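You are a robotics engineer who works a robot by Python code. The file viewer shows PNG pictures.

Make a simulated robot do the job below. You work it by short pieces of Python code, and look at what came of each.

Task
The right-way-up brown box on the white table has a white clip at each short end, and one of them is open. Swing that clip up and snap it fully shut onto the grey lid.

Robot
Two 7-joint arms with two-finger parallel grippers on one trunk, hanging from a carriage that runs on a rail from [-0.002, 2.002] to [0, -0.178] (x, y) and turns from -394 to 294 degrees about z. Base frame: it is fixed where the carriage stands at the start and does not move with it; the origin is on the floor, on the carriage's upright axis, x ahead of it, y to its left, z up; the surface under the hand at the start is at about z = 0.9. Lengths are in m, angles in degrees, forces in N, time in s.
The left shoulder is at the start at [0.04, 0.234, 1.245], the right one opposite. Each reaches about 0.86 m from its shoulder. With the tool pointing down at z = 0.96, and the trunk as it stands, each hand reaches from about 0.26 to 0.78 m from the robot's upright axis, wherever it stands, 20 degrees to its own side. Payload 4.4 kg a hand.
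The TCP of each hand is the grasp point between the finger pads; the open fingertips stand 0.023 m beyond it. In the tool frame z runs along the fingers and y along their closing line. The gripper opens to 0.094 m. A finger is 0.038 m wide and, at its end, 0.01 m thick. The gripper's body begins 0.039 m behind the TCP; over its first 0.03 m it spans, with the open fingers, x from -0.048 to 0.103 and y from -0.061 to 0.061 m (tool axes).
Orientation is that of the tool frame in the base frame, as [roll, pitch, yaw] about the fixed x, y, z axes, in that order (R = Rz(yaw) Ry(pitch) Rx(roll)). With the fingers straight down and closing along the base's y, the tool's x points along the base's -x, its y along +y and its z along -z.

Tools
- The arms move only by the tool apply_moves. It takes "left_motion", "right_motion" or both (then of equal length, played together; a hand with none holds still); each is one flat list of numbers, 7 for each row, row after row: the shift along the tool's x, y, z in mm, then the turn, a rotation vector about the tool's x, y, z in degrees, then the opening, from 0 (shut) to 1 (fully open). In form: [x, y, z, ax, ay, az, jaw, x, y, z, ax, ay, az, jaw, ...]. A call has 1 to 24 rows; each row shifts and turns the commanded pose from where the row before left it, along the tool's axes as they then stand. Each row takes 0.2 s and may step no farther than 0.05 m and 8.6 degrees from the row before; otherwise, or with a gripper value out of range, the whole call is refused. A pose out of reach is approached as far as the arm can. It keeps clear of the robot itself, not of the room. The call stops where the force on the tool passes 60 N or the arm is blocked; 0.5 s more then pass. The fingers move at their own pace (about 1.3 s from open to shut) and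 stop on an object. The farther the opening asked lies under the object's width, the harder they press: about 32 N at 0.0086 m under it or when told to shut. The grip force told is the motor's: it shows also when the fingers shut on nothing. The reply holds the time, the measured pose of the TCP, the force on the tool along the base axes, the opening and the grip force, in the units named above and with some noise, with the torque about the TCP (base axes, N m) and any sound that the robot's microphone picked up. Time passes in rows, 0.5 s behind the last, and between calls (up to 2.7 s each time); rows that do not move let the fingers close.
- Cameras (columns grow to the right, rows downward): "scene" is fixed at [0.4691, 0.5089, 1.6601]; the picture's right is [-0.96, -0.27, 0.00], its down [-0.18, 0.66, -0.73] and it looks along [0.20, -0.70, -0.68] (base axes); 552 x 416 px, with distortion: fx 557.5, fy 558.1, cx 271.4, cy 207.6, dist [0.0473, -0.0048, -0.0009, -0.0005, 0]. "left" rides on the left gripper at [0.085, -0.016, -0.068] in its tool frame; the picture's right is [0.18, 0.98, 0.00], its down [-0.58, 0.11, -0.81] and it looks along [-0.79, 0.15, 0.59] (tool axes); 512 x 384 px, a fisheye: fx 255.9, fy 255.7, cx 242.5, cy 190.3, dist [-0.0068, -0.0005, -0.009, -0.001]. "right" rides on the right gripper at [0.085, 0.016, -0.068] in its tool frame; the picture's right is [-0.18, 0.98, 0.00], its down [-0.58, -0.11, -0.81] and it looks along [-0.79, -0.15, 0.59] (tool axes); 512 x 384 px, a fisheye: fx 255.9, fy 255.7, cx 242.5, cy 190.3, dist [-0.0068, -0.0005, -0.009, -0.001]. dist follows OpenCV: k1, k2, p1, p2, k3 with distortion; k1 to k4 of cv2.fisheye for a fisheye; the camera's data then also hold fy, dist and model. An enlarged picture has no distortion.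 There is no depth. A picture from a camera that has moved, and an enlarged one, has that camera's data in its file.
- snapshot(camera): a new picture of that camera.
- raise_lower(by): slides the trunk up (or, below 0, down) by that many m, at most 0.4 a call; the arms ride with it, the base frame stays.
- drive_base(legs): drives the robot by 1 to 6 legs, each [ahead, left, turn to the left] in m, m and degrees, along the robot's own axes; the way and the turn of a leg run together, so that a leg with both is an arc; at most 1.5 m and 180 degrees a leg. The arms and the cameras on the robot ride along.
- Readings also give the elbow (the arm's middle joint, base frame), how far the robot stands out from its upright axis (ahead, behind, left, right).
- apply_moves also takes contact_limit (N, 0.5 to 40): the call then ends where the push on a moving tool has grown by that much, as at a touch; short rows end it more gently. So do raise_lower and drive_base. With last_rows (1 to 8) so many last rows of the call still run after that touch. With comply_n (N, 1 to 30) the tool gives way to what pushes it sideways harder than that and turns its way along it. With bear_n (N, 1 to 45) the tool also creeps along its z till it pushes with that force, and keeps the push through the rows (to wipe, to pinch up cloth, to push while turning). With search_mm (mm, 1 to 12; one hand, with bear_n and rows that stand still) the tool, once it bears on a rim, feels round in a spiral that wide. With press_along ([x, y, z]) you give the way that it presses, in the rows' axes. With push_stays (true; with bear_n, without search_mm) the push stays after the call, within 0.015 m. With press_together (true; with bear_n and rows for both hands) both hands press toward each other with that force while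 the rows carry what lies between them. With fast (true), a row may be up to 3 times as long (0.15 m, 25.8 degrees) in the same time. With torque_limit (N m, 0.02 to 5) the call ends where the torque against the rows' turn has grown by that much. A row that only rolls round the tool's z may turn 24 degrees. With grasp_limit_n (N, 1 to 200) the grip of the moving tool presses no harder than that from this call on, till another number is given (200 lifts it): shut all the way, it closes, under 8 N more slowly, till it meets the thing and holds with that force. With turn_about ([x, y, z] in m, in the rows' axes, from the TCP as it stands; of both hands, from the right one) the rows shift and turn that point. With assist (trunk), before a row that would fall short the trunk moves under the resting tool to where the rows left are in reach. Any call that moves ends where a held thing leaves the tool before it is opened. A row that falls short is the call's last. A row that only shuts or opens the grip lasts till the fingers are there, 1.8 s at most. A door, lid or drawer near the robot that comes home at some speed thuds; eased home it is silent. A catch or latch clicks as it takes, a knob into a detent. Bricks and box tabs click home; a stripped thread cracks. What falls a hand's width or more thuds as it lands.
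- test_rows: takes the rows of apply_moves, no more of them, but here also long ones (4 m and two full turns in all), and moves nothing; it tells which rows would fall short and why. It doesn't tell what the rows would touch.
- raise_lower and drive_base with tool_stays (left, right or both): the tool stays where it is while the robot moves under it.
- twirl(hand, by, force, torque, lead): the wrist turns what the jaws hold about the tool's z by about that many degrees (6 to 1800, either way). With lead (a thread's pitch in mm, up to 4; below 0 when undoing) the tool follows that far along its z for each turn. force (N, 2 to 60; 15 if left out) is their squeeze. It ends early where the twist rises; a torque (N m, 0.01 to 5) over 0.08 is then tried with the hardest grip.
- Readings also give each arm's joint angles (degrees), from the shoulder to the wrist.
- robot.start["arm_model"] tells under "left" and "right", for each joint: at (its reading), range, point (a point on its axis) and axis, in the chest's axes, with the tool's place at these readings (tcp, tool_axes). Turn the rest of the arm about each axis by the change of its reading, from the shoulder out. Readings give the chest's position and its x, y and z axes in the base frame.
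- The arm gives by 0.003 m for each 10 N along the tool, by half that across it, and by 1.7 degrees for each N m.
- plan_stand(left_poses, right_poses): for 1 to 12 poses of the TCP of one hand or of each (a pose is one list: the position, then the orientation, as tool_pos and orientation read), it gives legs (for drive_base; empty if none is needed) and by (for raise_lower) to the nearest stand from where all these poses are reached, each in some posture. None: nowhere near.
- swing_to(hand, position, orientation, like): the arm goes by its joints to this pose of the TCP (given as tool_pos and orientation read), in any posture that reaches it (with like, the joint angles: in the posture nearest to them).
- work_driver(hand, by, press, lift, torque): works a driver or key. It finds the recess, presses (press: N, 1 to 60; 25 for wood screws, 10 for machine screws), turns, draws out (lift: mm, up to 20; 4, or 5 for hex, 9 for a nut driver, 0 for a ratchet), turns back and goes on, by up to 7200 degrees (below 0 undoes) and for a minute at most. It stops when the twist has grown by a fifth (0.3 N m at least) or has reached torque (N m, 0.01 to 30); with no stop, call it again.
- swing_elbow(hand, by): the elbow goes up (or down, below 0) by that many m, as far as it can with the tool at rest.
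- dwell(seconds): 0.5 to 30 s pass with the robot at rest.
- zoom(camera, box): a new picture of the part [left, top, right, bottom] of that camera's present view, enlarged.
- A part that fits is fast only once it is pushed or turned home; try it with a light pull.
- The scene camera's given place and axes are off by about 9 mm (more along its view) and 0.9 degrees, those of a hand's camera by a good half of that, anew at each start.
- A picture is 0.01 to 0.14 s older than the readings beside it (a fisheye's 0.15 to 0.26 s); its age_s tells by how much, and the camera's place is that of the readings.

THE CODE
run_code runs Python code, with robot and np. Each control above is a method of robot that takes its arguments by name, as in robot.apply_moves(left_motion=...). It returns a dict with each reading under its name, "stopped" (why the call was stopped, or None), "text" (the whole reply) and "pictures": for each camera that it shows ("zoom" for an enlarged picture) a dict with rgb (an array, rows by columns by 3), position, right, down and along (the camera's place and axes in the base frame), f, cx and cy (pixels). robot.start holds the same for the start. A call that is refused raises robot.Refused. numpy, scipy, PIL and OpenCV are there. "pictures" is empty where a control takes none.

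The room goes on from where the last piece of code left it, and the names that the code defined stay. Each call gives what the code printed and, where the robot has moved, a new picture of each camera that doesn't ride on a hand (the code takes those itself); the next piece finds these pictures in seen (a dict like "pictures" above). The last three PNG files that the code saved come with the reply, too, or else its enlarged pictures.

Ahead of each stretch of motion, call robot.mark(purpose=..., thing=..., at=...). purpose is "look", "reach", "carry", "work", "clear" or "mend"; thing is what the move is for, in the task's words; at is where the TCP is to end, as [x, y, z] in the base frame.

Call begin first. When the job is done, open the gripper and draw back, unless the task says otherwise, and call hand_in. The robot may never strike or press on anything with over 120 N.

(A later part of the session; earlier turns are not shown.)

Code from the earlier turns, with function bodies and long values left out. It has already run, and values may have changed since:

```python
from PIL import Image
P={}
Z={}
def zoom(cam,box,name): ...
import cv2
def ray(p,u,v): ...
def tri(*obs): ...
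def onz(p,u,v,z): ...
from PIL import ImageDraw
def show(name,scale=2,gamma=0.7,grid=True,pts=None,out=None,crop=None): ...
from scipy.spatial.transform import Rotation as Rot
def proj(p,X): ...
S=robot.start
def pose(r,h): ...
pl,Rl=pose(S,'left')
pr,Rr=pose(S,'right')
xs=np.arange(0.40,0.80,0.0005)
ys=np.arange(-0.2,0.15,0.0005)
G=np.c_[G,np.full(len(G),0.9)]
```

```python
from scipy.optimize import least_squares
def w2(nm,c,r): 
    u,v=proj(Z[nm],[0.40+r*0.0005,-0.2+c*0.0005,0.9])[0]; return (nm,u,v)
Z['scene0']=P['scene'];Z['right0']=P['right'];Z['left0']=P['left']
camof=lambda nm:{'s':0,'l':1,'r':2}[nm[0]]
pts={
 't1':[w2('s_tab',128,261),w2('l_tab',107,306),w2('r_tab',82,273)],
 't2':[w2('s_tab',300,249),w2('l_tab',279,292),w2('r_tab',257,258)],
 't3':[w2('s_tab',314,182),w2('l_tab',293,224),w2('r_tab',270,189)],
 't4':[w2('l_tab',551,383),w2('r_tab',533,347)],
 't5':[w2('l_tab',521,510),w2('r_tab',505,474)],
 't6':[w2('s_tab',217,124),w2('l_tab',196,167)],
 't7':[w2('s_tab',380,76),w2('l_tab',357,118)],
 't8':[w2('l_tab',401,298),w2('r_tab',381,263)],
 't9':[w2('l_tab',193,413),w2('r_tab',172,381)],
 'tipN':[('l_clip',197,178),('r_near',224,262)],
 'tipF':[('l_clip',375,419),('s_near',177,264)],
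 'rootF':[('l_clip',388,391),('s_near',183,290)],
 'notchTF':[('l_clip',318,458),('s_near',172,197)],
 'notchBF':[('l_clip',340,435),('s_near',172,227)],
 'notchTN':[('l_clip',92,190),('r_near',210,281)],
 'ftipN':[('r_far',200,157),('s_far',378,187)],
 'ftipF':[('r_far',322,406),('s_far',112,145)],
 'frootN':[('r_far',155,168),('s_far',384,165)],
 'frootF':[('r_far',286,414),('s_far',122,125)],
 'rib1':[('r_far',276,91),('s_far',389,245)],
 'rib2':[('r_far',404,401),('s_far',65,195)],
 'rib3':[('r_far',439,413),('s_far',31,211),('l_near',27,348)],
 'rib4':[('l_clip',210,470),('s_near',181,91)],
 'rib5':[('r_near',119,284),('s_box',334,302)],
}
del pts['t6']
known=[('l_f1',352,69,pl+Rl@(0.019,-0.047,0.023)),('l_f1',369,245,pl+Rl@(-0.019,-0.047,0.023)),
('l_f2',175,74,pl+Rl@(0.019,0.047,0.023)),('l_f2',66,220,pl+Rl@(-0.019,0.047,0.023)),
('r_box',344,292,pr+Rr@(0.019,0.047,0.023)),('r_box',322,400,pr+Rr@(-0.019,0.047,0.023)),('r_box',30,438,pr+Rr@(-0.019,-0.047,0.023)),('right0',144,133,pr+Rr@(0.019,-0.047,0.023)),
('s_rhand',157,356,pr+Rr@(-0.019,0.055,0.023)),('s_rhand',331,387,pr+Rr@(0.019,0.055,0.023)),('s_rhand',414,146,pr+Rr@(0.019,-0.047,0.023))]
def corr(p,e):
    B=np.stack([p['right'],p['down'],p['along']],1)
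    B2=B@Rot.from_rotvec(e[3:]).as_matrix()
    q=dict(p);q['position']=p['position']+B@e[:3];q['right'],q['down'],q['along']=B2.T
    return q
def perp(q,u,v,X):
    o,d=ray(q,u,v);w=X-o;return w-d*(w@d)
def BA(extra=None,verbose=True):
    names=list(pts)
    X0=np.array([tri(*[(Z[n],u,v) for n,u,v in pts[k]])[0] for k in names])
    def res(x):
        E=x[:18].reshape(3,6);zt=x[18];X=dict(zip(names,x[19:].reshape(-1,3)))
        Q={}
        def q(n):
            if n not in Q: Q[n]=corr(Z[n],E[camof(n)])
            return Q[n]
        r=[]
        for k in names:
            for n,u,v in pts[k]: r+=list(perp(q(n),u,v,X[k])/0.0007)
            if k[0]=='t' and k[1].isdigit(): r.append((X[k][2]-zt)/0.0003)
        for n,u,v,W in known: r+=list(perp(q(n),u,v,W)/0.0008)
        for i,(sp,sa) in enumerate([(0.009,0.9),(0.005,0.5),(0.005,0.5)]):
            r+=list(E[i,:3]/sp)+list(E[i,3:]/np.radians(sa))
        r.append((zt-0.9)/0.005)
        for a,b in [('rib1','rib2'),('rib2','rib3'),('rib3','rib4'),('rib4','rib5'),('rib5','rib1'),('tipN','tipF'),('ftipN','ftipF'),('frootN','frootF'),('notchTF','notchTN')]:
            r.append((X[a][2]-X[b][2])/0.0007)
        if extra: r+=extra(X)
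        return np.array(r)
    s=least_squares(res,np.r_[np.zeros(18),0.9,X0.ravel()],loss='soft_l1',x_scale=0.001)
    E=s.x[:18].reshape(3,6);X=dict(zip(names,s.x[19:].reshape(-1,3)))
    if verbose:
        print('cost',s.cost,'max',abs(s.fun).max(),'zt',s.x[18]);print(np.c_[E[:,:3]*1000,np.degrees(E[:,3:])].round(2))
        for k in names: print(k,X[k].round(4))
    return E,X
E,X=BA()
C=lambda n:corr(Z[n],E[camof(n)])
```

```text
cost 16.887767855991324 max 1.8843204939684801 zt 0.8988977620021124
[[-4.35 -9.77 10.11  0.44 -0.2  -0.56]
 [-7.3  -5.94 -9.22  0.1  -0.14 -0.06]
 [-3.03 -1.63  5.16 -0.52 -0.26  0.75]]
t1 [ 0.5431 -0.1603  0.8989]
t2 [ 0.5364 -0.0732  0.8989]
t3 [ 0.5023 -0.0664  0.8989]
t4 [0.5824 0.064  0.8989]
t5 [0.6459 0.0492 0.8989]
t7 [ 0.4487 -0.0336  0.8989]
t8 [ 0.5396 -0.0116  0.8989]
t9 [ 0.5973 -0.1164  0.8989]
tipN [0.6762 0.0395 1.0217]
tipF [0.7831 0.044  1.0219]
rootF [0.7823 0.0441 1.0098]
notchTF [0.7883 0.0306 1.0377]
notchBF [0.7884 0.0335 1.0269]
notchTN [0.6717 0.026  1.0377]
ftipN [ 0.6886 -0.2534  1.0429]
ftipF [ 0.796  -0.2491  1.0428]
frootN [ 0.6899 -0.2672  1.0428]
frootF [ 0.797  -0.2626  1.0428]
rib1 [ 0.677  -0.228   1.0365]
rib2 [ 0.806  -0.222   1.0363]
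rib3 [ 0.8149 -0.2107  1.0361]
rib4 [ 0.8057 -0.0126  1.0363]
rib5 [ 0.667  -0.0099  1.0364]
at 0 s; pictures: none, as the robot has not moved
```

```python
yaw=np.radians(2.4);U=np.array([np.cos(yaw),np.sin(yaw),0]);V=np.array([-np.sin(yaw),np.cos(yaw),0]);W=np.array([0,0,1.])
O=np.array([0.736,-0.1148,0])
def tob(X): return np.array([(X-O)@U,(X-O)@V,X[2]])
def fromb(u,v,z): return O+u*U+v*V+z*W
def onu(p,a,b,u):
    o,d=ray(p,a,b);t=(u-(o-O)@U)/(d@U);return tob(o+t*d).round(4)
for k in X:
    if not k[1].isdigit(): print(k,tob(X[k]).round(4))
for nm,uv in dict(tip=(197,180),tipin=(190,174),corner=(217,141),cornerin=(205,148),plate_end=(131,141),pe2=(146,150),pe3=(160,177)).items(): print(nm,onu(C('l_clip'),*uv,-0.0535))
for nm,uv in dict(tip=(176,263),corner=(183,290),pl=(190,262),pl2=(199,239),rimbot=(175,230)).items(): print('s',nm,onu(C('s_near'),*uv,0.0535))
for nm,uv in dict(tip=(200,157),corner=(154,168),pl=(160,150),pl2=(166,147)).items(): print('far',nm,onu(C('r_far'),*uv,-0.0535))
zoom('left',[40,118,70,148],'l_c1'); show('l_c1')
zoom('scene',[140,265,200,310],'s_c1'); show('s_c1')
zoom('left',[425,115,495,175],'l_other'); show('l_other')
```

```text
tipN [-0.0533  0.1567  1.0217]
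tipF [0.0537 0.1567 1.0219]
rootF [0.053  0.1569 1.0098]
notchTF [0.0584 0.1431 1.0377]
notchBF [0.0586 0.1459 1.0269]
notchTN [-0.0584  0.1433  1.0377]
ftipN [-0.0532 -0.1365  1.0429]
ftipF [ 0.0543 -0.1367  1.0428]
frootN [-0.0525 -0.1504  1.0428]
frootF [ 0.0547 -0.1503  1.0428]
rib1 [-0.0637 -0.1107  1.0365]
rib2 [ 0.0654 -0.11    1.0363]
rib3 [ 0.0748 -0.0992  1.0361]
rib4 [0.0739 0.0992 1.0363]
rib5 [-0.0646  0.1077  1.0364]
tip [-0.0535  0.1587  1.0242]
tipin [-0.0535  0.1559  1.0222]
corner [-0.0535  0.1555  1.0077]
cornerin [-0.0535  0.1541  1.0111]
plate_end [-0.0535  0.1357  1.0116]
pe2 [-0.0535  0.141   1.0146]
pe3 [-0.0535  0.1497  1.0246]
s tip [0.0535 0.1568 1.0229]
s corner [0.0535 0.1561 1.0085]
s pl [0.0535 0.1485 1.0135]
s pl2 [0.0535 0.1403 1.0154]
s rimbot [0.0535 0.1533 1.0349]
far tip [-0.0535 -0.1362  1.0436]
far corner [-0.0535 -0.15    1.044 ]
far pl [-0.0535 -0.1493  1.0361]
far pl2 [-0.0535 -0.1476  1.0353]
l_c1 (512, 512, 3) {'position': array([0.4578, 0.275 , 1.2544]), 'right': array([-0.1873,  0.9823,  0.0018]), 'down': array([0.5808, 0.1092, 0.8066]), 'along': array([ 0.7922,  0.1521, -0.591 ]), 'f': 1910.0, 'cx': 2051.7, 'cy': 810.6, 'age_s': 0.237}
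s_c1 (417, 552, 3) {'position': array([0.4691, 0.5089, 1.6601]), 'right': array([-0.9634, -0.2681,  0.    ]), 'down': array([-0.1834,  0.6591, -0.7294]), 'along': array([ 0.1955, -0.7027, -0.6841]), 'f': 5151.5, 'cx': 1210.4, 'cy': -527.6, 'age_s': 0.105}
l_other (512, 512, 3) {'position': array([0.4578, 0.275 , 1.2544]), 'right': array([-0.1873,  0.9823,  0.0018]), 'down': array([0.5808, 0.1092, 0.8066]), 'along': array([ 0.7922,  0.1521, -0.591 ]), 'f': 633.0, 'cx': -552.7, 'cy': 437.9, 'age_s': 0.237}
at 0 s; pictures: l_c1.png, s_c1.png, l_other.png
```

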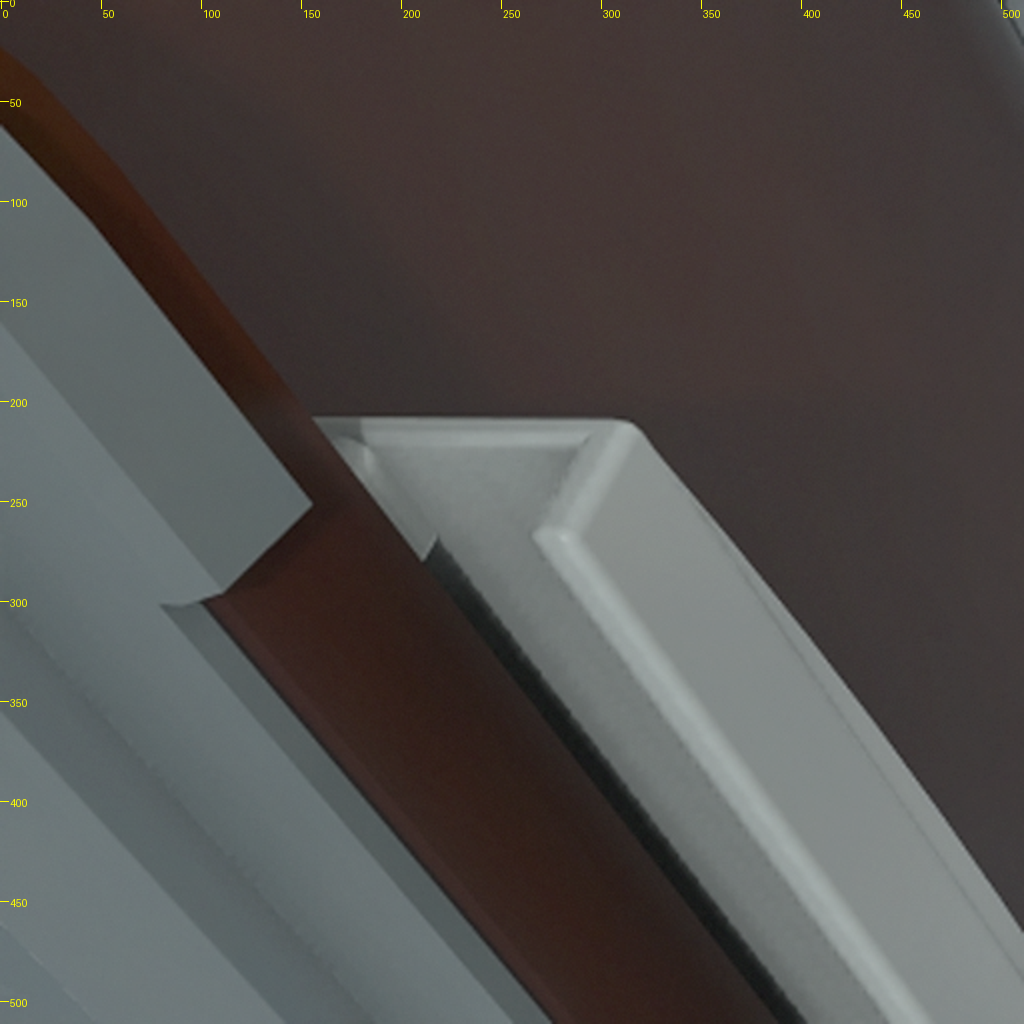

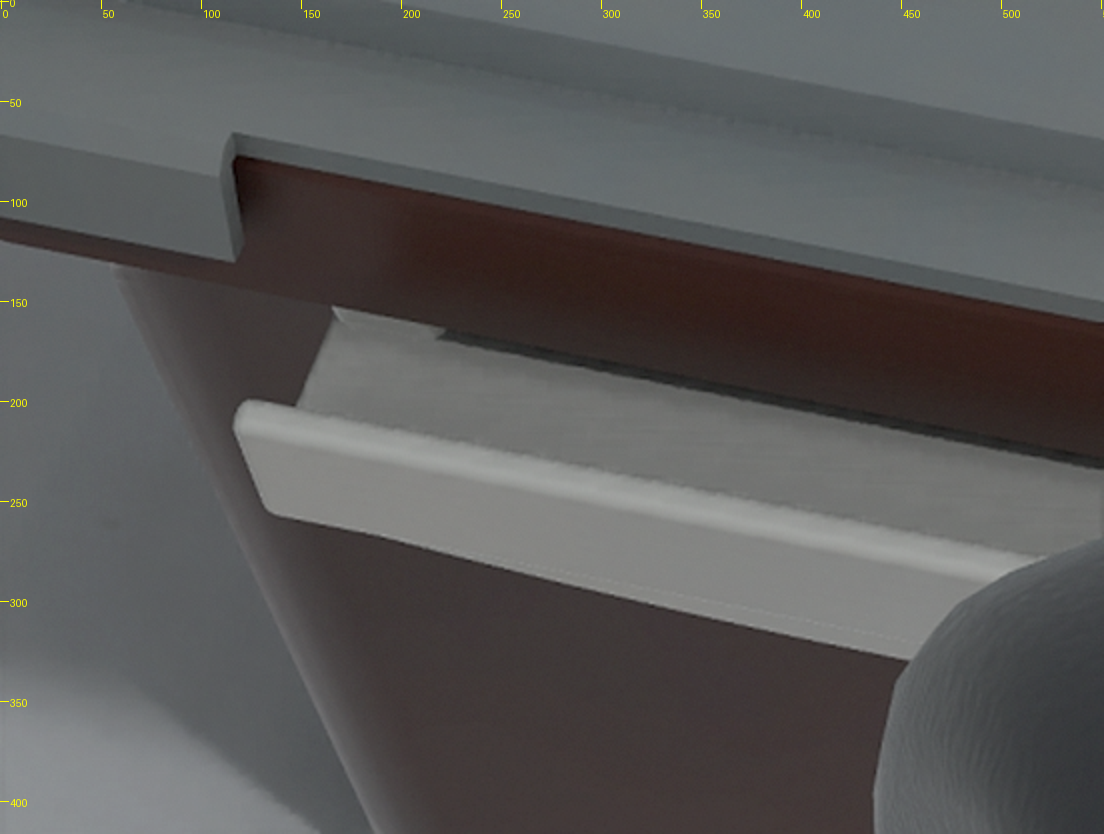

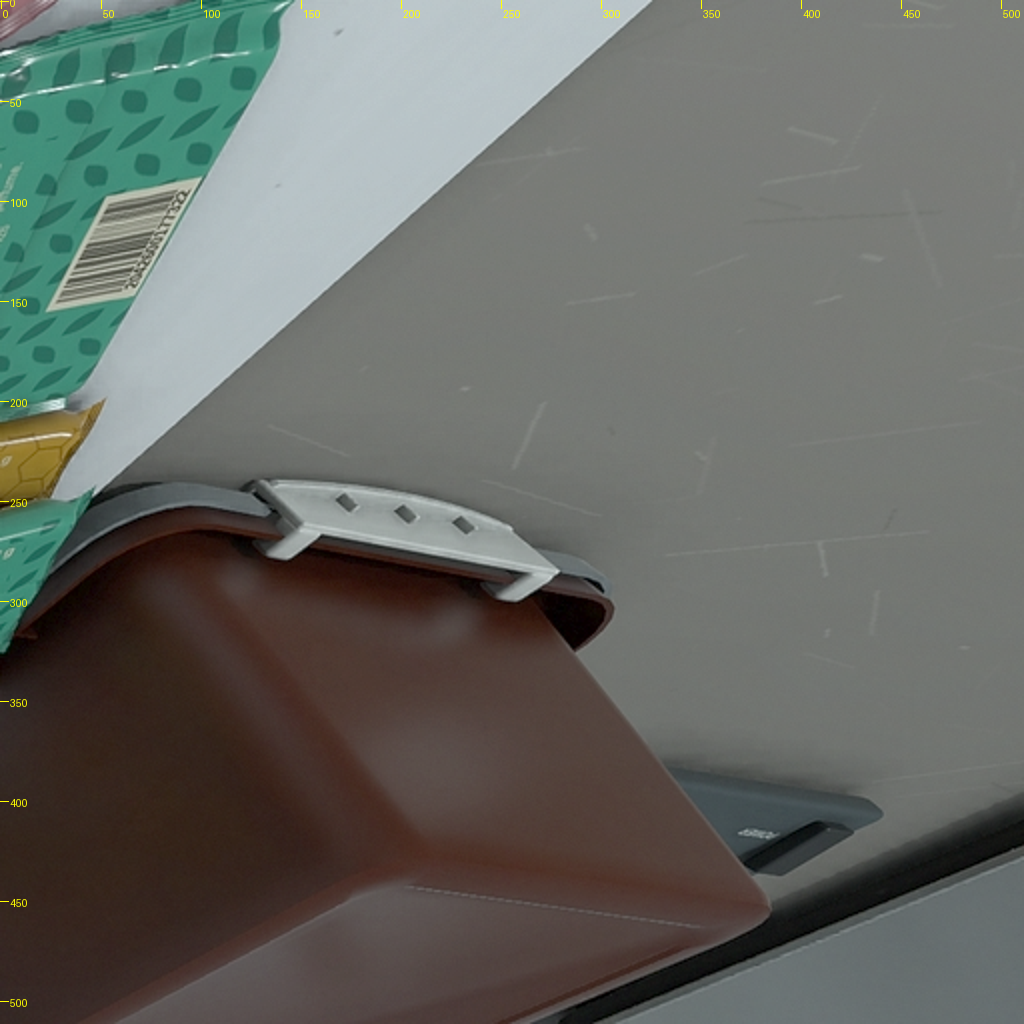

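```python
from scipy.spatial.transform import Slerp
H=np.array([0.138,1.023])
def Rleft(t):
    t=np.radians(t);z=-np.cos(t)*V-np.sin(t)*W;x=-U;return np.stack([x,np.cross(z,x),z],1)
EDGE=np.array([0,0.047,0.023])
def Lpose(v,z,t=15,u=0.0):
    R=Rleft(t);return fromb(u,v,z)-R@EDGE,R
def Rright(t):
    t=np.radians(t);z=np.array([np.sin(t),0,-np.cos(t)]);y=np.array([0,1.,0]);return np.stack([np.cross(y,z),y,z],1)
def aslist(p,R): return [float(a) for a in p]+[float(a) for a in Rot.from_matrix(R).as_euler('xyz',degrees=True)]
def rows(p0,R0,poses,jaw):
    out=[];jaw=np.broadcast_to(jaw,(len(poses),))
    for (p,R),j in zip(poses,jaw):
        out+=list(R0.T@(p-p0)*1000)+list(Rot.from_matrix(R0.T@R).as_rotvec(degrees=True))+[j];p0,R0=p,R
    return [float(a) for a in out]
for u in [0,-0.015]:
    LP=[Lpose(0.185,0.992,u=u),Lpose(0.148,0.995,u=u),Lpose(0.157,1.02,u=u),Lpose(0.14,1.036,u=u)]
    print([ (p-R[:,2]*0.162).round(3) for p,R in LP])
    RP=[(np.array([0.705,-0.12,1.10]),Rright(20)),(np.array([0.705,-0.12,1.055]),Rright(20))]
    print(robot.plan_stand(left_poses=[aslist(*a) for a in LP],right_poses=[aslist(*a) for a in RP]))
    print(robot.test_rows(left_motion=rows(pl,Rl,LP,1))['text'])
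print(robot.test_rows(right_motion=rows(pr,Rr,RP,0))['text'])
# soap pile heights
print(tri((C('l_f1'),359,74),(C('r_near'),460,250)))
print(tri((C('l_f1'),464,177),(C('r_near'),505,277)))
print(tri((C('l_near'),462,200),(C('r_near'),240,196)))
```

```text
[array([0.721, 0.236, 1.085]), array([0.723, 0.199, 1.088]), array([0.722, 0.208, 1.113]), array([0.723, 0.191, 1.129])]
{'stopped': None, 'text': 'legs: None\nby: None', 'legs': None, 'by': None, 'pictures': {}}
left hand would fall short: row 1, 2, 3 (row 1: joint 7 at its end (1 is at the shoulder); short by 0.018 m and 4.0 degrees; another posture of the arm reaches the last pose; with assist the robot looks for a place from which the rows are in reach)
[array([0.706, 0.236, 1.085]), array([0.708, 0.199, 1.088]), array([0.707, 0.208, 1.113]), array([0.708, 0.191, 1.129])]
{'stopped': None, 'text': 'legs: None\nby: None', 'legs': None, 'by': None, 'pictures': {}}
left hand would fall short: row 1 (row 1: joint 7 at its end (1 is at the shoulder); short by 0.004 m and 1.0 degrees; another posture of the arm reaches the last pose; with assist the robot looks for a place from which the rows are in reach)
every row is in reach
(array([0.7196, 0.1931, 0.9488]), [13.2, 13.2])
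(array([0.7588, 0.2398, 0.9454]), [0.8, 0.8])
(array([0.7043, 0.1033, 0.9085]), [0.2, 0.2])
at 0 s; pictures: scene
```

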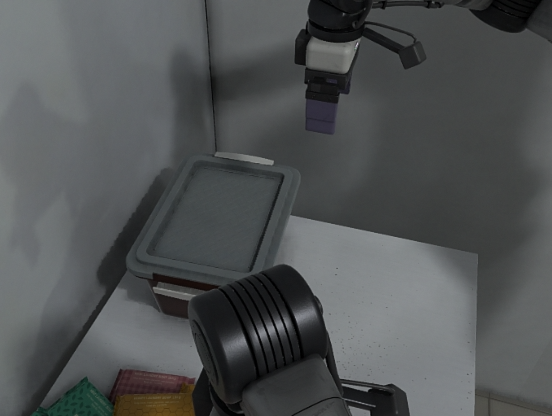

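```python
AM=S['arm_model']
def fk(h,q,full=False):
    m=AM[h];R=np.eye(3);t=np.zeros(3);ps=[]
    for i in range(7):
        a=np.array(m['axis'][i]);a=a/np.linalg.norm(a);p=np.array(m['point'][i])
        ps.append(R@p+t)
        Ri=Rot.from_rotvec(a*np.radians(q[i]-m['at'][i])).as_matrix()
        t=t+R@(p-Ri@p);R=R@Ri
    out=(R@np.array(m['tcp'])+t,R@np.array(m['tool_axes']).T)
    return out+(np.array(ps),) if full else out
def ik(h,p,R,q0,turn=0,cz=1.245,cy=0,wm=0.002):
    Rc=Rot.from_euler('z',turn,degrees=True).as_matrix();c=np.array([0,cy,cz])
    pc=Rc.T@(p-c);Rt=Rc.T@R;rg=np.array(AM[h]['range']);mid=rg.mean(1);hw=(rg[:,1]-rg[:,0])/2
    def f(q):
        a,B=fk(h,q);return np.r_[(a-pc)*10,Rot.from_matrix(Rt.T@B).as_rotvec()*2,wm*((q-mid)/hw)**4*5,wm*np.radians(q-q0)*0.5]
    s=least_squares(f,np.clip(q0,rg[:,0]+.1,rg[:,1]-.1),bounds=(rg[:,0],rg[:,1]),max_nfev=150)
    a,B,ps=fk(h,s.x,True)
    return s.x.round(0),round(np.linalg.norm(a-pc)*1000,1),(Rc@ps[3]+c).round(3)
ql=np.array(S['left_joint angles']);qr=np.array(S['right_joint angles'])
for turn,cz in [(0,1.245),(0,1.15),(-10,1.245),(-15,1.245),(-20,1.245),(-15,1.18)]:
    print('turn',turn,cz)
    for t in [15,25]:
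        print('  L',t,ik('left',*Lpose(0.175,0.992,t,u=-0.01),ql,turn,cz),ik('left',*Lpose(0.145,1.036,t,u=-0.01),ql,turn,cz))
    print('  R',ik('right',np.array([0.705,-0.12,1.055]),Rright(20),qr,turn,cz))
```

```text
turn 0 1.245
  L 15 (array([  61.,    4.,  -16.,   36.,  -90.,   82., -172.]), np.float64(3.2), array([0.381, 0.252, 1.088])) (array([  66.,    6.,  -31.,   37.,  -77.,   77., -169.]), np.float64(0.0), array([0.392, 0.256, 1.115]))
  L 25 (array([  66.,    8.,  -38.,   36.,  -79.,   77., -169.]), np.float64(0.0), array([0.391, 0.268, 1.116])) (array([  69.,    7.,  -42.,   38.,  -77.,   75., -163.]), np.float64(0.0), array([0.398, 0.26 , 1.135]))
  R (array([  90.,   20.,  -98.,   66., -102.,   70., -130.]), np.float64(0.0), array([ 0.403, -0.332,  1.244]))
turn 0 1.15
  L 15 (array([  68.,   10.,  -32.,   43.,  -75.,   79., -162.]), np.float64(0.0), array([0.394, 0.283, 1.033])) (array([  72.,    8.,  -35.,   43.,  -73.,   77., -158.]), np.float64(0.0), array([0.403, 0.271, 1.058]))
  L 25 (array([  72.,   11.,  -42.,   43.,  -75.,   78., -158.]), np.float64(0.0), array([0.4  , 0.288, 1.058])) (array([  77.,    9.,  -45.,   42.,  -73.,   76., -155.]), np.float64(0.0), array([0.409, 0.272, 1.087]))
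  R (array([  99.,   20.,  -98.,   66.,  -95.,   76., -133.]), np.float64(0.0), array([ 0.399, -0.33 ,  1.204]))
turn -10 1.245
  L 15 (array([  52.,   20.,  -20.,   54.,  -80.,   78., -164.]), np.float64(0.0), array([0.393, 0.289, 1.047])) (array([  55.,   20.,  -24.,   58.,  -79.,   75., -158.]), np.float64(0.0), array([0.404, 0.282, 1.064]))
  L 25 (array([  56.,   24.,  -32.,   57.,  -80.,   75., -159.]), np.float64(0.0), array([0.403, 0.304, 1.071])) (array([  60.,   23.,  -36.,   59.,  -79.,   73., -153.]), np.float64(0.0), array([0.416, 0.296, 1.093]))
  R (array([  89.,    3.,  -96.,   49.,  -99.,   69., -140.]), np.float64(0.0), array([ 0.371, -0.289,  1.236]))
turn -15 1.245
  L 15 (array([  46.,   26.,  -16.,   62.,  -79.,   77., -161.]), np.float64(0.0), array([0.397, 0.297, 1.031])) (array([  50.,   26.,  -20.,   65.,  -79.,   74., -155.]), np.float64(0.0), array([0.411, 0.291, 1.048]))
  L 25 (array([  51.,   30.,  -28.,   64.,  -80.,   74., -156.]), np.float64(0.0), array([0.409, 0.316, 1.057])) (array([  56.,   30.,  -33.,   66.,  -79.,   72., -150.]), np.float64(0.0), array([0.424, 0.308, 1.08 ]))
  R (array([  88.,   -7.,  -95.,   38.,  -98.,   69., -148.]), np.float64(0.0), array([ 0.353, -0.256,  1.23 ]))
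turn -20 1.245
  L 15 (array([  40.,   31.,  -10.,   68.,  -79.,   77., -158.]), np.float64(0.0), array([0.401, 0.303, 1.018])) (array([  45.,   31.,  -15.,   71.,  -79.,   74., -152.]), np.float64(0.0), array([0.416, 0.298, 1.036]))
  L 25 (array([  45.,   36.,  -23.,   70.,  -80.,   73., -153.]), np.float64(0.0), array([0.415, 0.325, 1.047])) (array([  51.,   37.,  -28.,   72.,  -79.,   71., -147.]), np.float64(0.0), array([0.431, 0.318, 1.071]))
  R (array([  87.,  -22.,  -91.,   15.,  -97.,   68., -161.]), np.float64(0.2), array([ 0.33 , -0.187,  1.225]))
turn -15 1.18
  L 15 (array([  51.,   29.,  -19.,   67.,  -77.,   76., -153.]), np.float64(0.0), array([0.41 , 0.312, 0.992])) (array([  56.,   29.,  -23.,   68.,  -76.,   74., -148.]), np.float64(0.0), array([0.426, 0.302, 1.015]))
  L 25 (array([  56.,   33.,  -32.,   68.,  -77.,   74., -149.]), np.float64(0.0), array([0.422, 0.329, 1.024])) (array([  62.,   32.,  -36.,   68.,  -76.,   72., -144.]), np.float64(0.0), array([0.438, 0.317, 1.052]))
  R (array([  94.,   -7.,  -94.,   38.,  -95.,   73., -148.]), np.float64(0.0), array([ 0.353, -0.257,  1.202]))
at 0 s; pictures: none, as the robot has not moved
```

```python
def path(p0,R0,p1,R1,n,ease=True):
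    s=np.arange(1,n+1)/n
    if ease: s=s*s*(3-2*s)
    sl=Slerp([0,1],Rot.from_matrix([R0,R1]))
    return [(p0+(p1-p0)*k,sl(min(k,1)).as_matrix()) for k in s]
T=19;UU=-0.02
def arc(th,a=0.0123,b=0.013):
    th=np.radians(th);return H+np.array([a*np.cos(th)+b*np.sin(th),-a*np.sin(th)+b*np.cos(th)])
for T_ in [15,17,19]:
    pre=Lpose(0.172,0.992,T_,UU)
    LP=path(pl,Rl,*pre,14)+[Lpose(0.148,0.993,T_,UU)]+[Lpose(*arc(th),T_,UU) for th in [100,75,50,25,0]]+[Lpose(0.138,1.036,T_,UU)]
    print(T_,robot.test_rows(left_motion=rows(pl,Rl,LP,1))['text'])
rp=fromb(-0.028,-0.02,1.078);print(rp)
RP=path(pr,Rr,rp,Rright(0),14)+[(rp-[0,0,0.035],Rright(0))]
print(robot.test_rows(right_motion=rows(pr,Rr,RP,1))['text'], ik('right',rp-[0,0,0.02],Rright(0),qr))
print(robot.test_rows(right_motion=rows(pr,Rr,RP,1),left_motion=rows(pl,Rl,LP[:15],1))['text'])
```

```text
15 every row is in reach
17 every row is in reach
19 every row is in reach
[ 0.70886207 -0.13595497  1.078     ]
every row is in reach (array([  90.,   11.,  -97.,   42.,  -85.,   86., -149.]), np.float64(0.0), array([ 0.414, -0.275,  1.242]))
every row is in reach
at 0 s; pictures: scene
```

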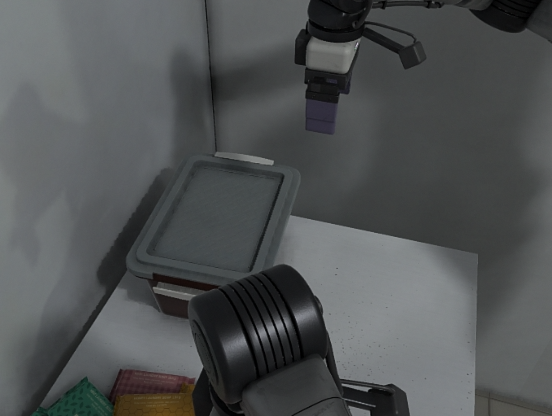

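```python
T=18
pre=Lpose(0.174,0.992,T,UU)
LP=path(pl,Rl,*pre,15);RP=path(pr,Rr,rp,Rright(0),15)
robot.mark(purpose='reach',thing='open white clip and grey lid of the brown box',at=[float(a) for a in pre[0]])
r=robot.apply_moves(left_motion=rows(pl,Rl,LP,1),right_motion=rows(pr,Rr,RP,1))
print(r['text']);print(aslist(*pre))
cl=pre;cr=(rp,Rright(0))
def snap(c,name):
    q=robot.snapshot(camera=c);Z[name]=q['pictures'][c];show(name);return q
snap('left','left1');snap('right','right1')
```

```text
time_s: 3.5
left_tool_pos: [0.7092, 0.0648, 1.0439]
left_orientation: [-108.1, -0.1, -177.7]
left_wrist_force: [-0.1, 1.1, -0.2]
left_ft_torque: [0.0, 0.01, 0.0]
left_finger_gap: 0.0939
left_grasp_force: 0.2
left_joint angles: [65.6, 13.1, -50.1, 40.1, -60.2, 71.2, -172.3]
left_elbow: [0.3847, 0.2982, 1.1088]
right_tool_pos: [0.7092, -0.1336, 1.0788]
right_orientation: [180.0, -0.1, 179.9]
right_wrist_force: [-0.6, 0.4, 0.1]
right_ft_torque: [0.03, 0.01, 0.0]
right_finger_gap: 0.0941
right_grasp_force: 0.2
right_joint angles: [90.3, 10.8, -92.0, 41.4, -88.3, 88.9, -149.3]
right_elbow: [0.4155, -0.2749, 1.244]
left joints allow a turn about the tool's z of: [0.0, -360.0]
right joints allow a turn about the tool's z of: [320.0, -20.0]
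trunk travel left (down, up): [-0.382, 0.388]
robot x, y, heading: [-0.0026, 0.0004, 0.0]
stands out: [0.762, 0.094, 0.376, 0.344]
chest position: [0.0002, -0.0003, 1.2437]
chest axes: [[1.0, 0.0, -0.0001], [0.0, 1.0, -0.0001], [0.0001, 0.0001, 1.0]]
[0.7084233726087024, 0.0655539128634258, 1.043807047136496, -108.0, 1.2722218725854067e-14, -177.6]
at 4 s; pictures: scene, left1.png, right1.png
```

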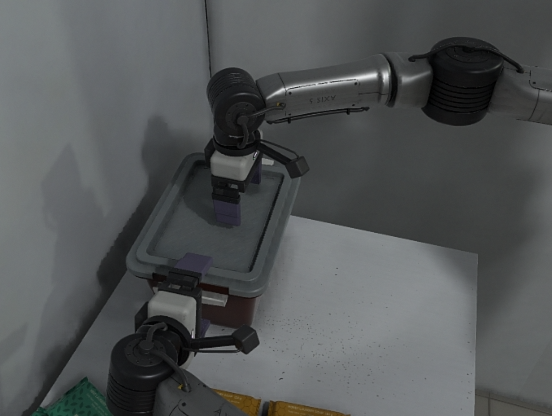

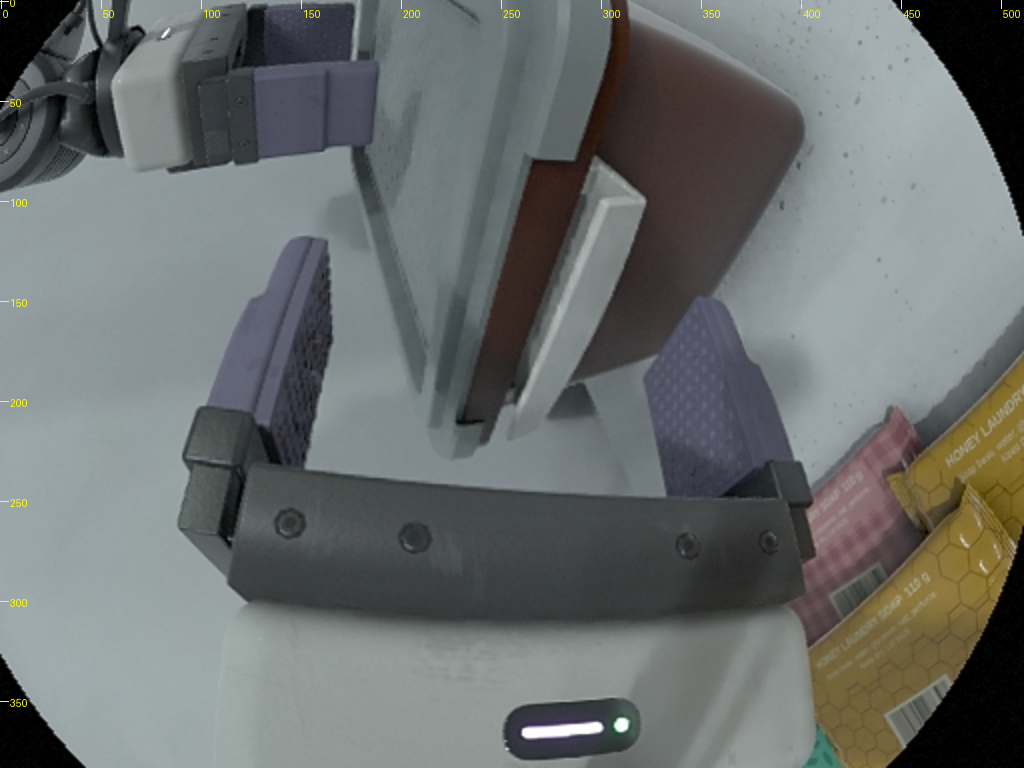

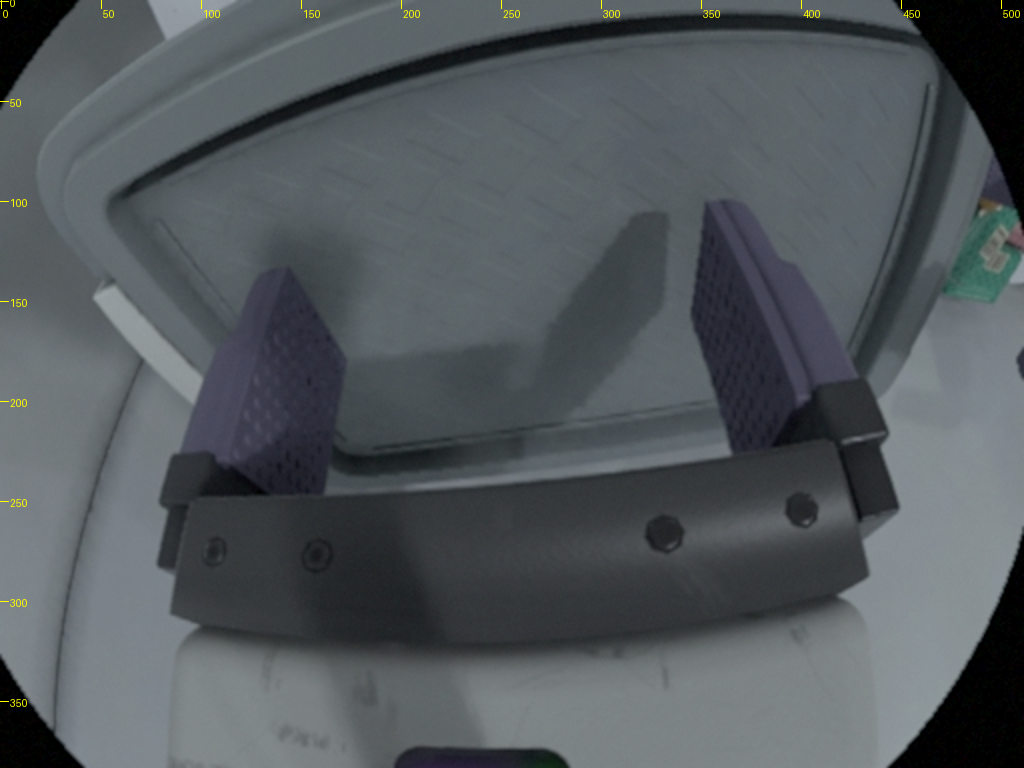

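```python
zoom('left',[215,60,385,235],'l2')
ks=['tipN','tipF','rootF','notchTF','notchBF','notchTN']
uv=proj(C('l2'),np.array([X[k] for k in ks]));print(dict(zip(ks,uv.round())))
show('l2',pts=uv)
zoom('scene',[170,270,250,340],'s2');show('s2',pts=proj(C('s2'),np.array([X[k] for k in ks])))
```

```text
l2 (512, 512, 3) {'position': array([0.6217, 0.1203, 1.0828]), 'right': array([-0.1958,  0.298 , -0.9343]), 'down': array([0.5503, 0.8219, 0.1469]), 'along': array([ 0.8117, -0.4854, -0.3249]), 'f': 610.1, 'cx': 78.5, 'cy': 390.7, 'age_s': 0.224}
{'tipN': array([241., 178.]), 'tipF': array([111., 463.]), 'rootF': array([145., 456.]), 'notchTF': array([ 50., 444.]), 'notchBF': array([ 83., 446.]), 'notchTN': array([144., 111.])}
s2 (417, 552, 3) {'position': array([0.4691, 0.5089, 1.6601]), 'right': array([-0.9634, -0.2681,  0.    ]), 'down': array([-0.1834,  0.6591, -0.7294]), 'along': array([ 0.1955, -0.7027, -0.6841]), 'f': 3336.1, 'cx': 642.6, 'cy': -372.6, 'age_s': 0.093}
at 4 s; pictures: l2.png, s2.png
```

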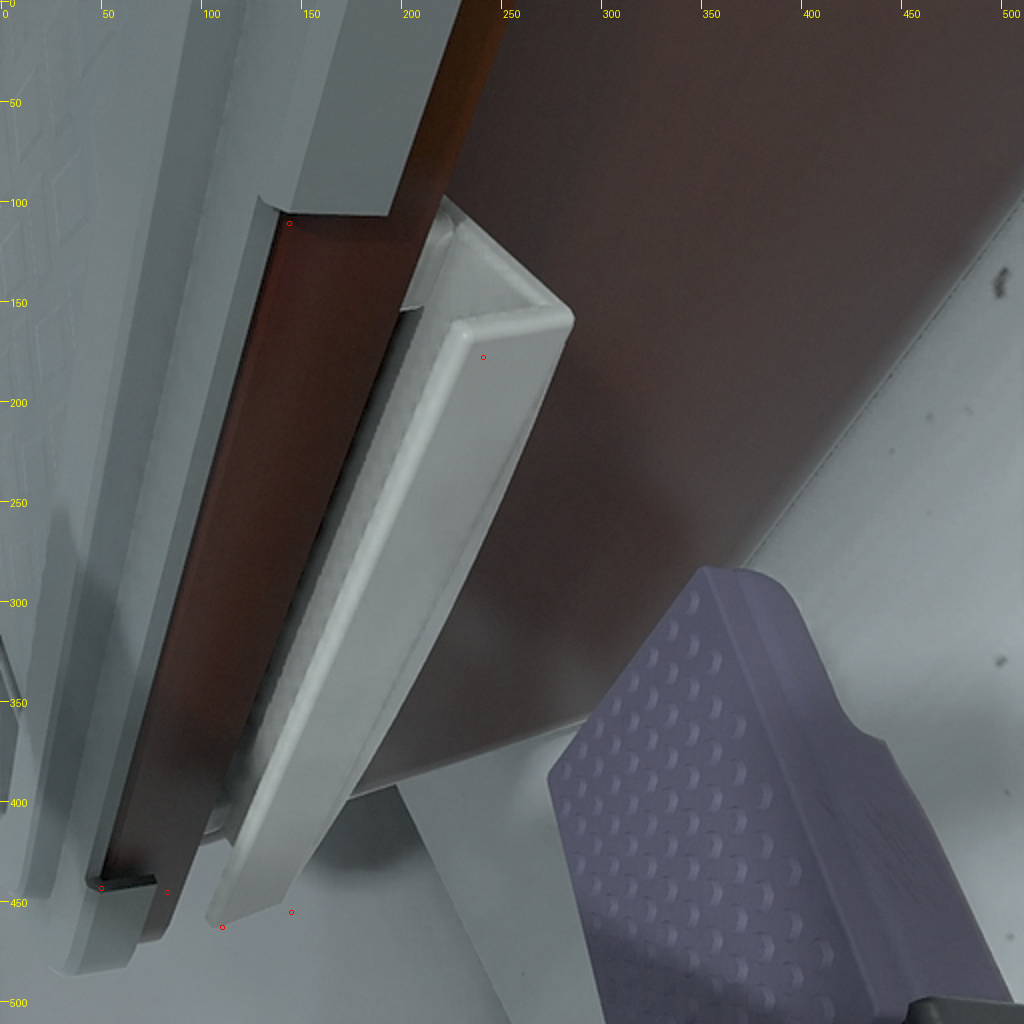

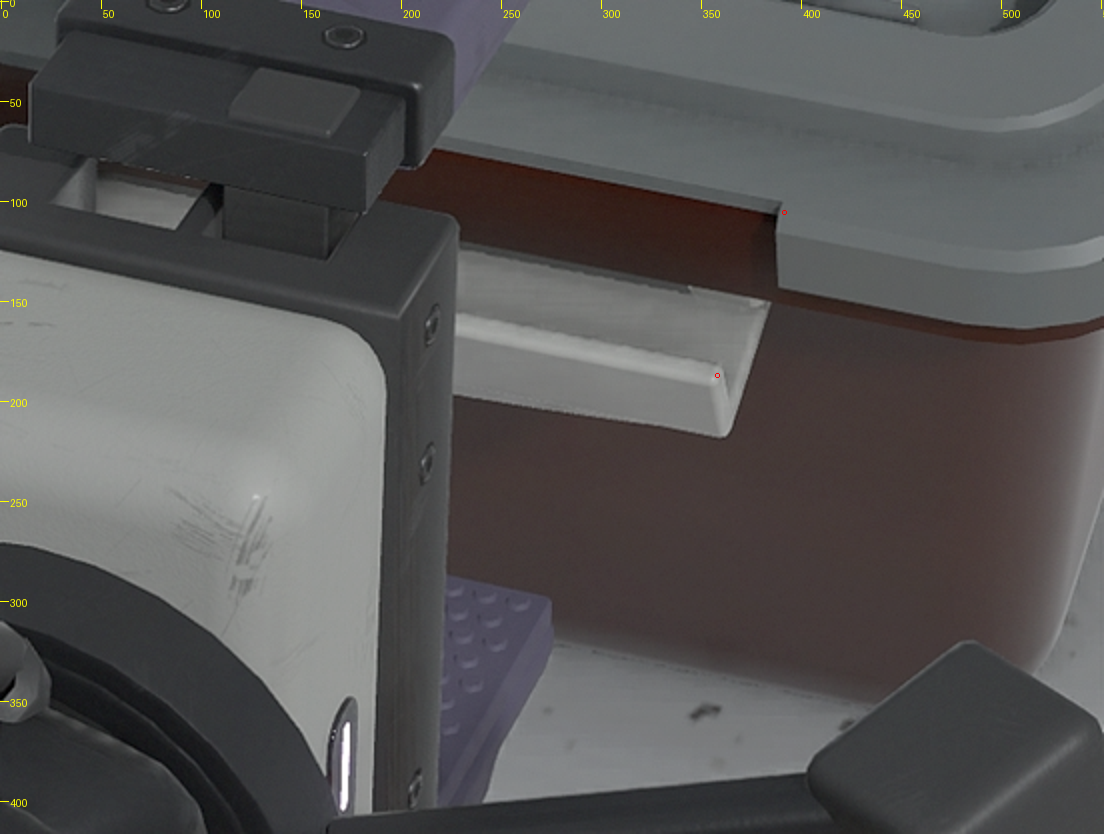

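```python
p1,R1=pose(r,'left')
pts['tipN']+=[('l2',229,163),('s2',357,185)];pts['tipF']+=[('l2',106,460)];pts['rootF']+=[('l2',140,450)]
pts['notchTF']+=[('l2',44,439)];pts['notchBF']+=[('l2',78,440)];pts['notchTN']+=[('l2',129,98),('s2',390,100)]
pts['rootN']=[('l2',283,158),('s2',363,215),('l_c1',316,213)]
pts['notchBN']=[('l2',193,107),('s2',388,143),('l_c1',155,251)]
known+=[('l2',350,282,p1+R1@(0.019,0.047,0.023)),('l2',272,386,p1+R1@(-0.019,0.047,0.023)),('s2',275,298,p1+R1@(0.019,0.047,0.023))]
E,X=BA(verbose=False)
for k in X:
    if not k[1].isdigit(): print(k,tob(X[k]).round(4))
for nm,uv in dict(tip=(225,160),corner=(287,156),heel=(221,96)).items(): print(nm,onu(C('l2'),*uv,tob(X['tipN'])[0]))
robot.mark(purpose='reach',thing='grey lid (to steady the brown box)',at=[float(rp[0]),float(rp[1]),1.058])
r=robot.apply_moves(right_motion=[0,0,5,0,0,0,1]*3+[0,0,3,0,0,0,1]*3,contact_limit=5)
print(r['text'])
```

```text
tipN [-0.0563  0.1576  1.0237]
tipF [0.0496 0.1589 1.0239]
rootF [0.0489 0.1587 1.0117]
notchTF [0.0542 0.1453 1.0398]
notchBF [0.0546 0.1477 1.0286]
notchTN [-0.0611  0.144   1.0398]
ftipN [-0.056  -0.1346  1.0439]
ftipF [ 0.0506 -0.1342  1.0437]
frootN [-0.0553 -0.1484  1.0439]
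frootF [ 0.051  -0.1476  1.0438]
rib1 [-0.0665 -0.1089  1.0376]
rib2 [ 0.0615 -0.1075  1.0374]
rib3 [ 0.0709 -0.0968  1.0373]
rib4 [0.0702 0.1011 1.0376]
rib5 [-0.0673  0.1089  1.0377]
rootN [-0.0566  0.1566  1.0107]
notchBN [-0.0607  0.1462  1.0274]
tip [-0.0563  0.156   1.0237]
corner [-0.0563  0.1553  1.0092]
heel [-0.0563  0.1338  1.0134]
time_s: 5.0
left_tool_pos: [0.7101, 0.0645, 1.045]
left_orientation: [-108.1, 0.0, -177.7]
left_wrist_force: [-0.4, 0.7, 0.6]
left_ft_torque: [-0.01, 0.01, 0.02]
left_finger_gap: 0.0939
left_grasp_force: 0.0
left_joint angles: [65.6, 13.2, -50.2, 40.1, -60.2, 71.2, -172.3]
left_elbow: [0.3847, 0.2982, 1.1088]
right_tool_pos: [0.7096, -0.1339, 1.0574]
right_orientation: [180.0, -0.1, 179.9]
right_wrist_force: [-0.2, 0.7, 3.9]
right_ft_torque: [-0.03, 0.03, -0.01]
right_finger_gap: 0.094
right_grasp_force: 0.1
right_joint angles: [88.7, 10.9, -92.4, 41.7, -88.9, 87.2, -149.2]
right_elbow: [0.4132, -0.2729, 1.2365]
right joints allow a turn about the tool's z of: [320.0, -20.0]
trunk travel left (down, up): [-0.382, 0.388]
robot x, y, heading: [-0.0026, 0.0004, 0.0]
stands out: [0.762, 0.094, 0.377, 0.345]
chest position: [0.0007, -0.0002, 1.2439]
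chest axes: [[1.0, 0.0001, 0.0004], [-0.0001, 1.0, 0.0], [-0.0004, 0.0, 1.0]]
at 5 s; pictures: scene
```

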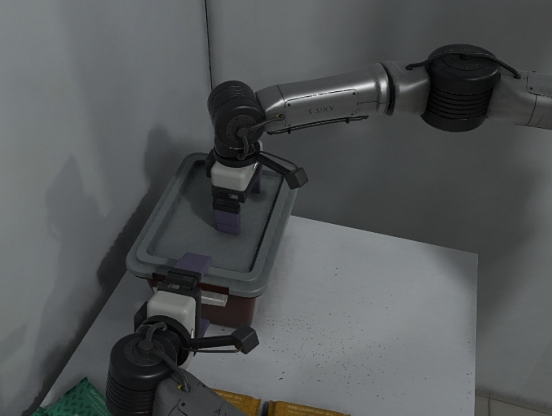

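```python
robot.mark(purpose='work',thing='grey lid (hold the brown box still)',at=[0.7096,-0.134,1.057])
r=robot.apply_moves(right_motion=[0,0,0,0,0,0,1]*3,bear_n=22,push_stays=True)
print(r['text'])
def edge(r):
    p,R=pose(r,'left');return tob(p+R@EDGE).round(4)
print(edge(r))
zoom('left',[215,60,385,235],'l3');show('l3',pts=proj(C('l3'),np.array([X[k] for k in ks])))
```

```text
time_s: 5.8
left_tool_pos: [0.7098, 0.0643, 1.0451]
left_orientation: [-108.1, 0.0, -177.7]
left_wrist_force: [0.5, 0.0, 0.2]
left_mean force: [-0.2, -0.1, -0.01]
left_ft_torque: [-0.02, -0.01, -0.01]
left_finger_gap: 0.0939
left_grasp_force: 0.0
left_joint angles: [65.5, 13.2, -50.2, 40.1, -60.2, 71.2, -172.4]
left_elbow: [0.3847, 0.2982, 1.1088]
right_tool_pos: [0.7096, -0.1339, 1.0572]
right_orientation: [180.0, -0.1, 179.9]
right_wrist_force: [-6.7, 0.7, 21.6]
right_mean force: [-4.43, 0.15, 17.06]
right_still pressing with: 22
right_ft_torque: [-0.07, 0.17, 0.03]
right_finger_gap: 0.094
right_grasp_force: 0.1
right_joint angles: [88.6, 10.9, -92.4, 41.8, -88.9, 87.2, -149.1]
right_elbow: [0.4102, -0.276, 1.2365]
right joints allow a turn about the tool's z of: [320.0, -20.0]
trunk travel left (down, up): [-0.382, 0.388]
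robot x, y, heading: [-0.0026, 0.0004, 0.0]
stands out: [0.762, 0.094, 0.376, 0.345]
chest position: [0.0005, -0.0006, 1.2439]
chest axes: [[1.0, -0.0001, 0.0009], [0.0001, 1.0, -0.0003], [-0.0009, 0.0003, 1.0]]
[-0.0187  0.1728  0.9933]
l3 (512, 512, 3) {'position': array([0.6217, 0.1209, 1.0826]), 'right': array([-0.1947,  0.2988, -0.9342]), 'down': array([0.5486, 0.8227, 0.1487]), 'along': array([ 0.8131, -0.4836, -0.3241]), 'f': 610.1, 'cx': 78.5, 'cy': 390.7, 'age_s': 0.233}
at 6 s; pictures: scene, l3.png
```

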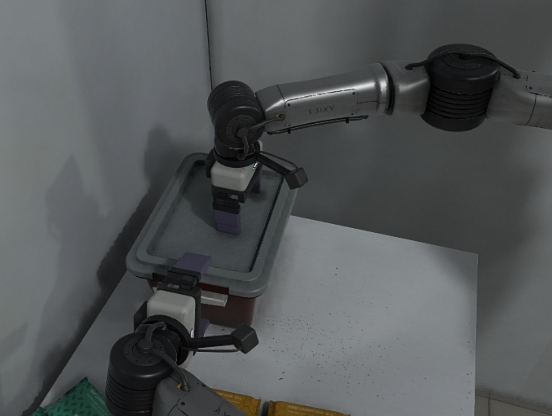

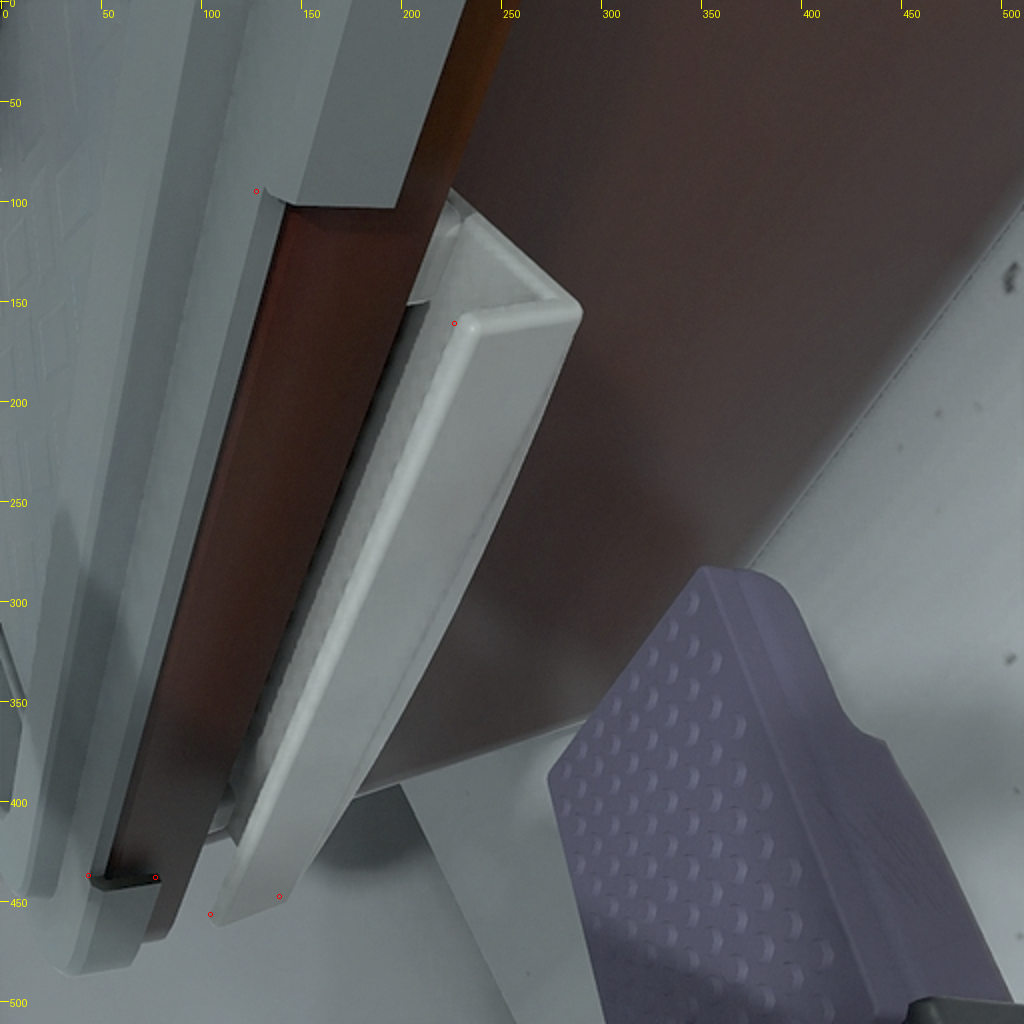

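```python
H=np.array([0.140,1.0228])
way=[(0.166,0.9925),(0.158,0.9935),(0.151,0.996),(0.149,1.001),(0.1505,1.006)]+[tuple(arc(th)) for th in [90,75,60,45,32,20]]
LP=[Lpose(v,z,T,UU) for v,z in way];print(np.round(way,4))
robot.mark(purpose='work',thing='open white clip (swing it up)',at=[float(a) for a in LP[-1][0]])
r=robot.apply_moves(left_motion=rows(*cl,LP,1),contact_limit=10)
print(r['text']);print(edge(r))
zoom('left',[255,60,425,235],'l4');show('l4')
zoom('scene',[170,260,250,330],'s4');show('s4')
```

```text
[[0.166  0.9925]
 [0.158  0.9935]
 [0.151  0.996 ]
 [0.149  1.001 ]
 [0.1505 1.006 ]
 [0.153  1.0105]
 [0.1557 1.0143]
 [0.1574 1.0186]
 [0.1579 1.0233]
 [0.1573 1.0273]
 [0.156  1.0308]]
time_s: 9.4
left_tool_pos: [0.7098, 0.0469, 1.0837]
left_orientation: [-107.7, 0.0, -177.6]
left_wrist_force: [0.1, 0.3, 0.9]
left_ft_torque: [0.0, 0.0, -0.02]
left_finger_gap: 0.0939
left_grasp_force: 0.1
left_joint angles: [67.4, 13.4, -50.5, 44.7, -60.8, 69.4, -166.7]
left_elbow: [0.3868, 0.2964, 1.1199]
right_tool_pos: [0.7096, -0.1346, 1.057]
right_orientation: [180.0, -0.1, 179.8]
right_wrist_force: [-4.8, 1.2, 21.8]
right_still pressing with: 22
right_ft_torque: [-0.1, 0.16, -0.01]
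right_finger_gap: 0.094
right_grasp_force: 0.1
right_joint angles: [88.6, 10.8, -92.4, 41.6, -88.9, 87.2, -149.1]
right_elbow: [0.4156, -0.2759, 1.2357]
left joints allow a turn about the tool's z of: [0.0, -360.0]
trunk travel left (down, up): [-0.382, 0.388]
robot x, y, heading: [-0.0026, 0.0004, 0.0]
stands out: [0.763, 0.094, 0.379, 0.345]
chest position: [0.0006, -0.0005, 1.2437]
chest axes: [[1.0, 0.0, 0.001], [0.0, 1.0, -0.0003], [-0.001, 0.0003, 1.0]]
[-0.0194  0.155   1.0319]
l4 (512, 512, 3) {'position': array([0.6207, 0.103 , 1.1199]), 'right': array([-0.1951,  0.2935, -0.9358]), 'down': array([0.5477, 0.8241, 0.1443]), 'along': array([ 0.8136, -0.4844, -0.3215]), 'f': 541.0, 'cx': -27.0, 'cy': 389.7, 'age_s': 0.216}
s4 (417, 552, 3) {'position': array([0.4691, 0.5089, 1.6601]), 'right': array([-0.9634, -0.2681,  0.    ]), 'down': array([-0.1834,  0.6591, -0.7294]), 'along': array([ 0.1955, -0.7027, -0.6841]), 'f': 3332.2, 'cx': 642.2, 'cy': -312.5, 'age_s': 0.085}
at 9 s; pictures: scene, l4.png, s4.png
```

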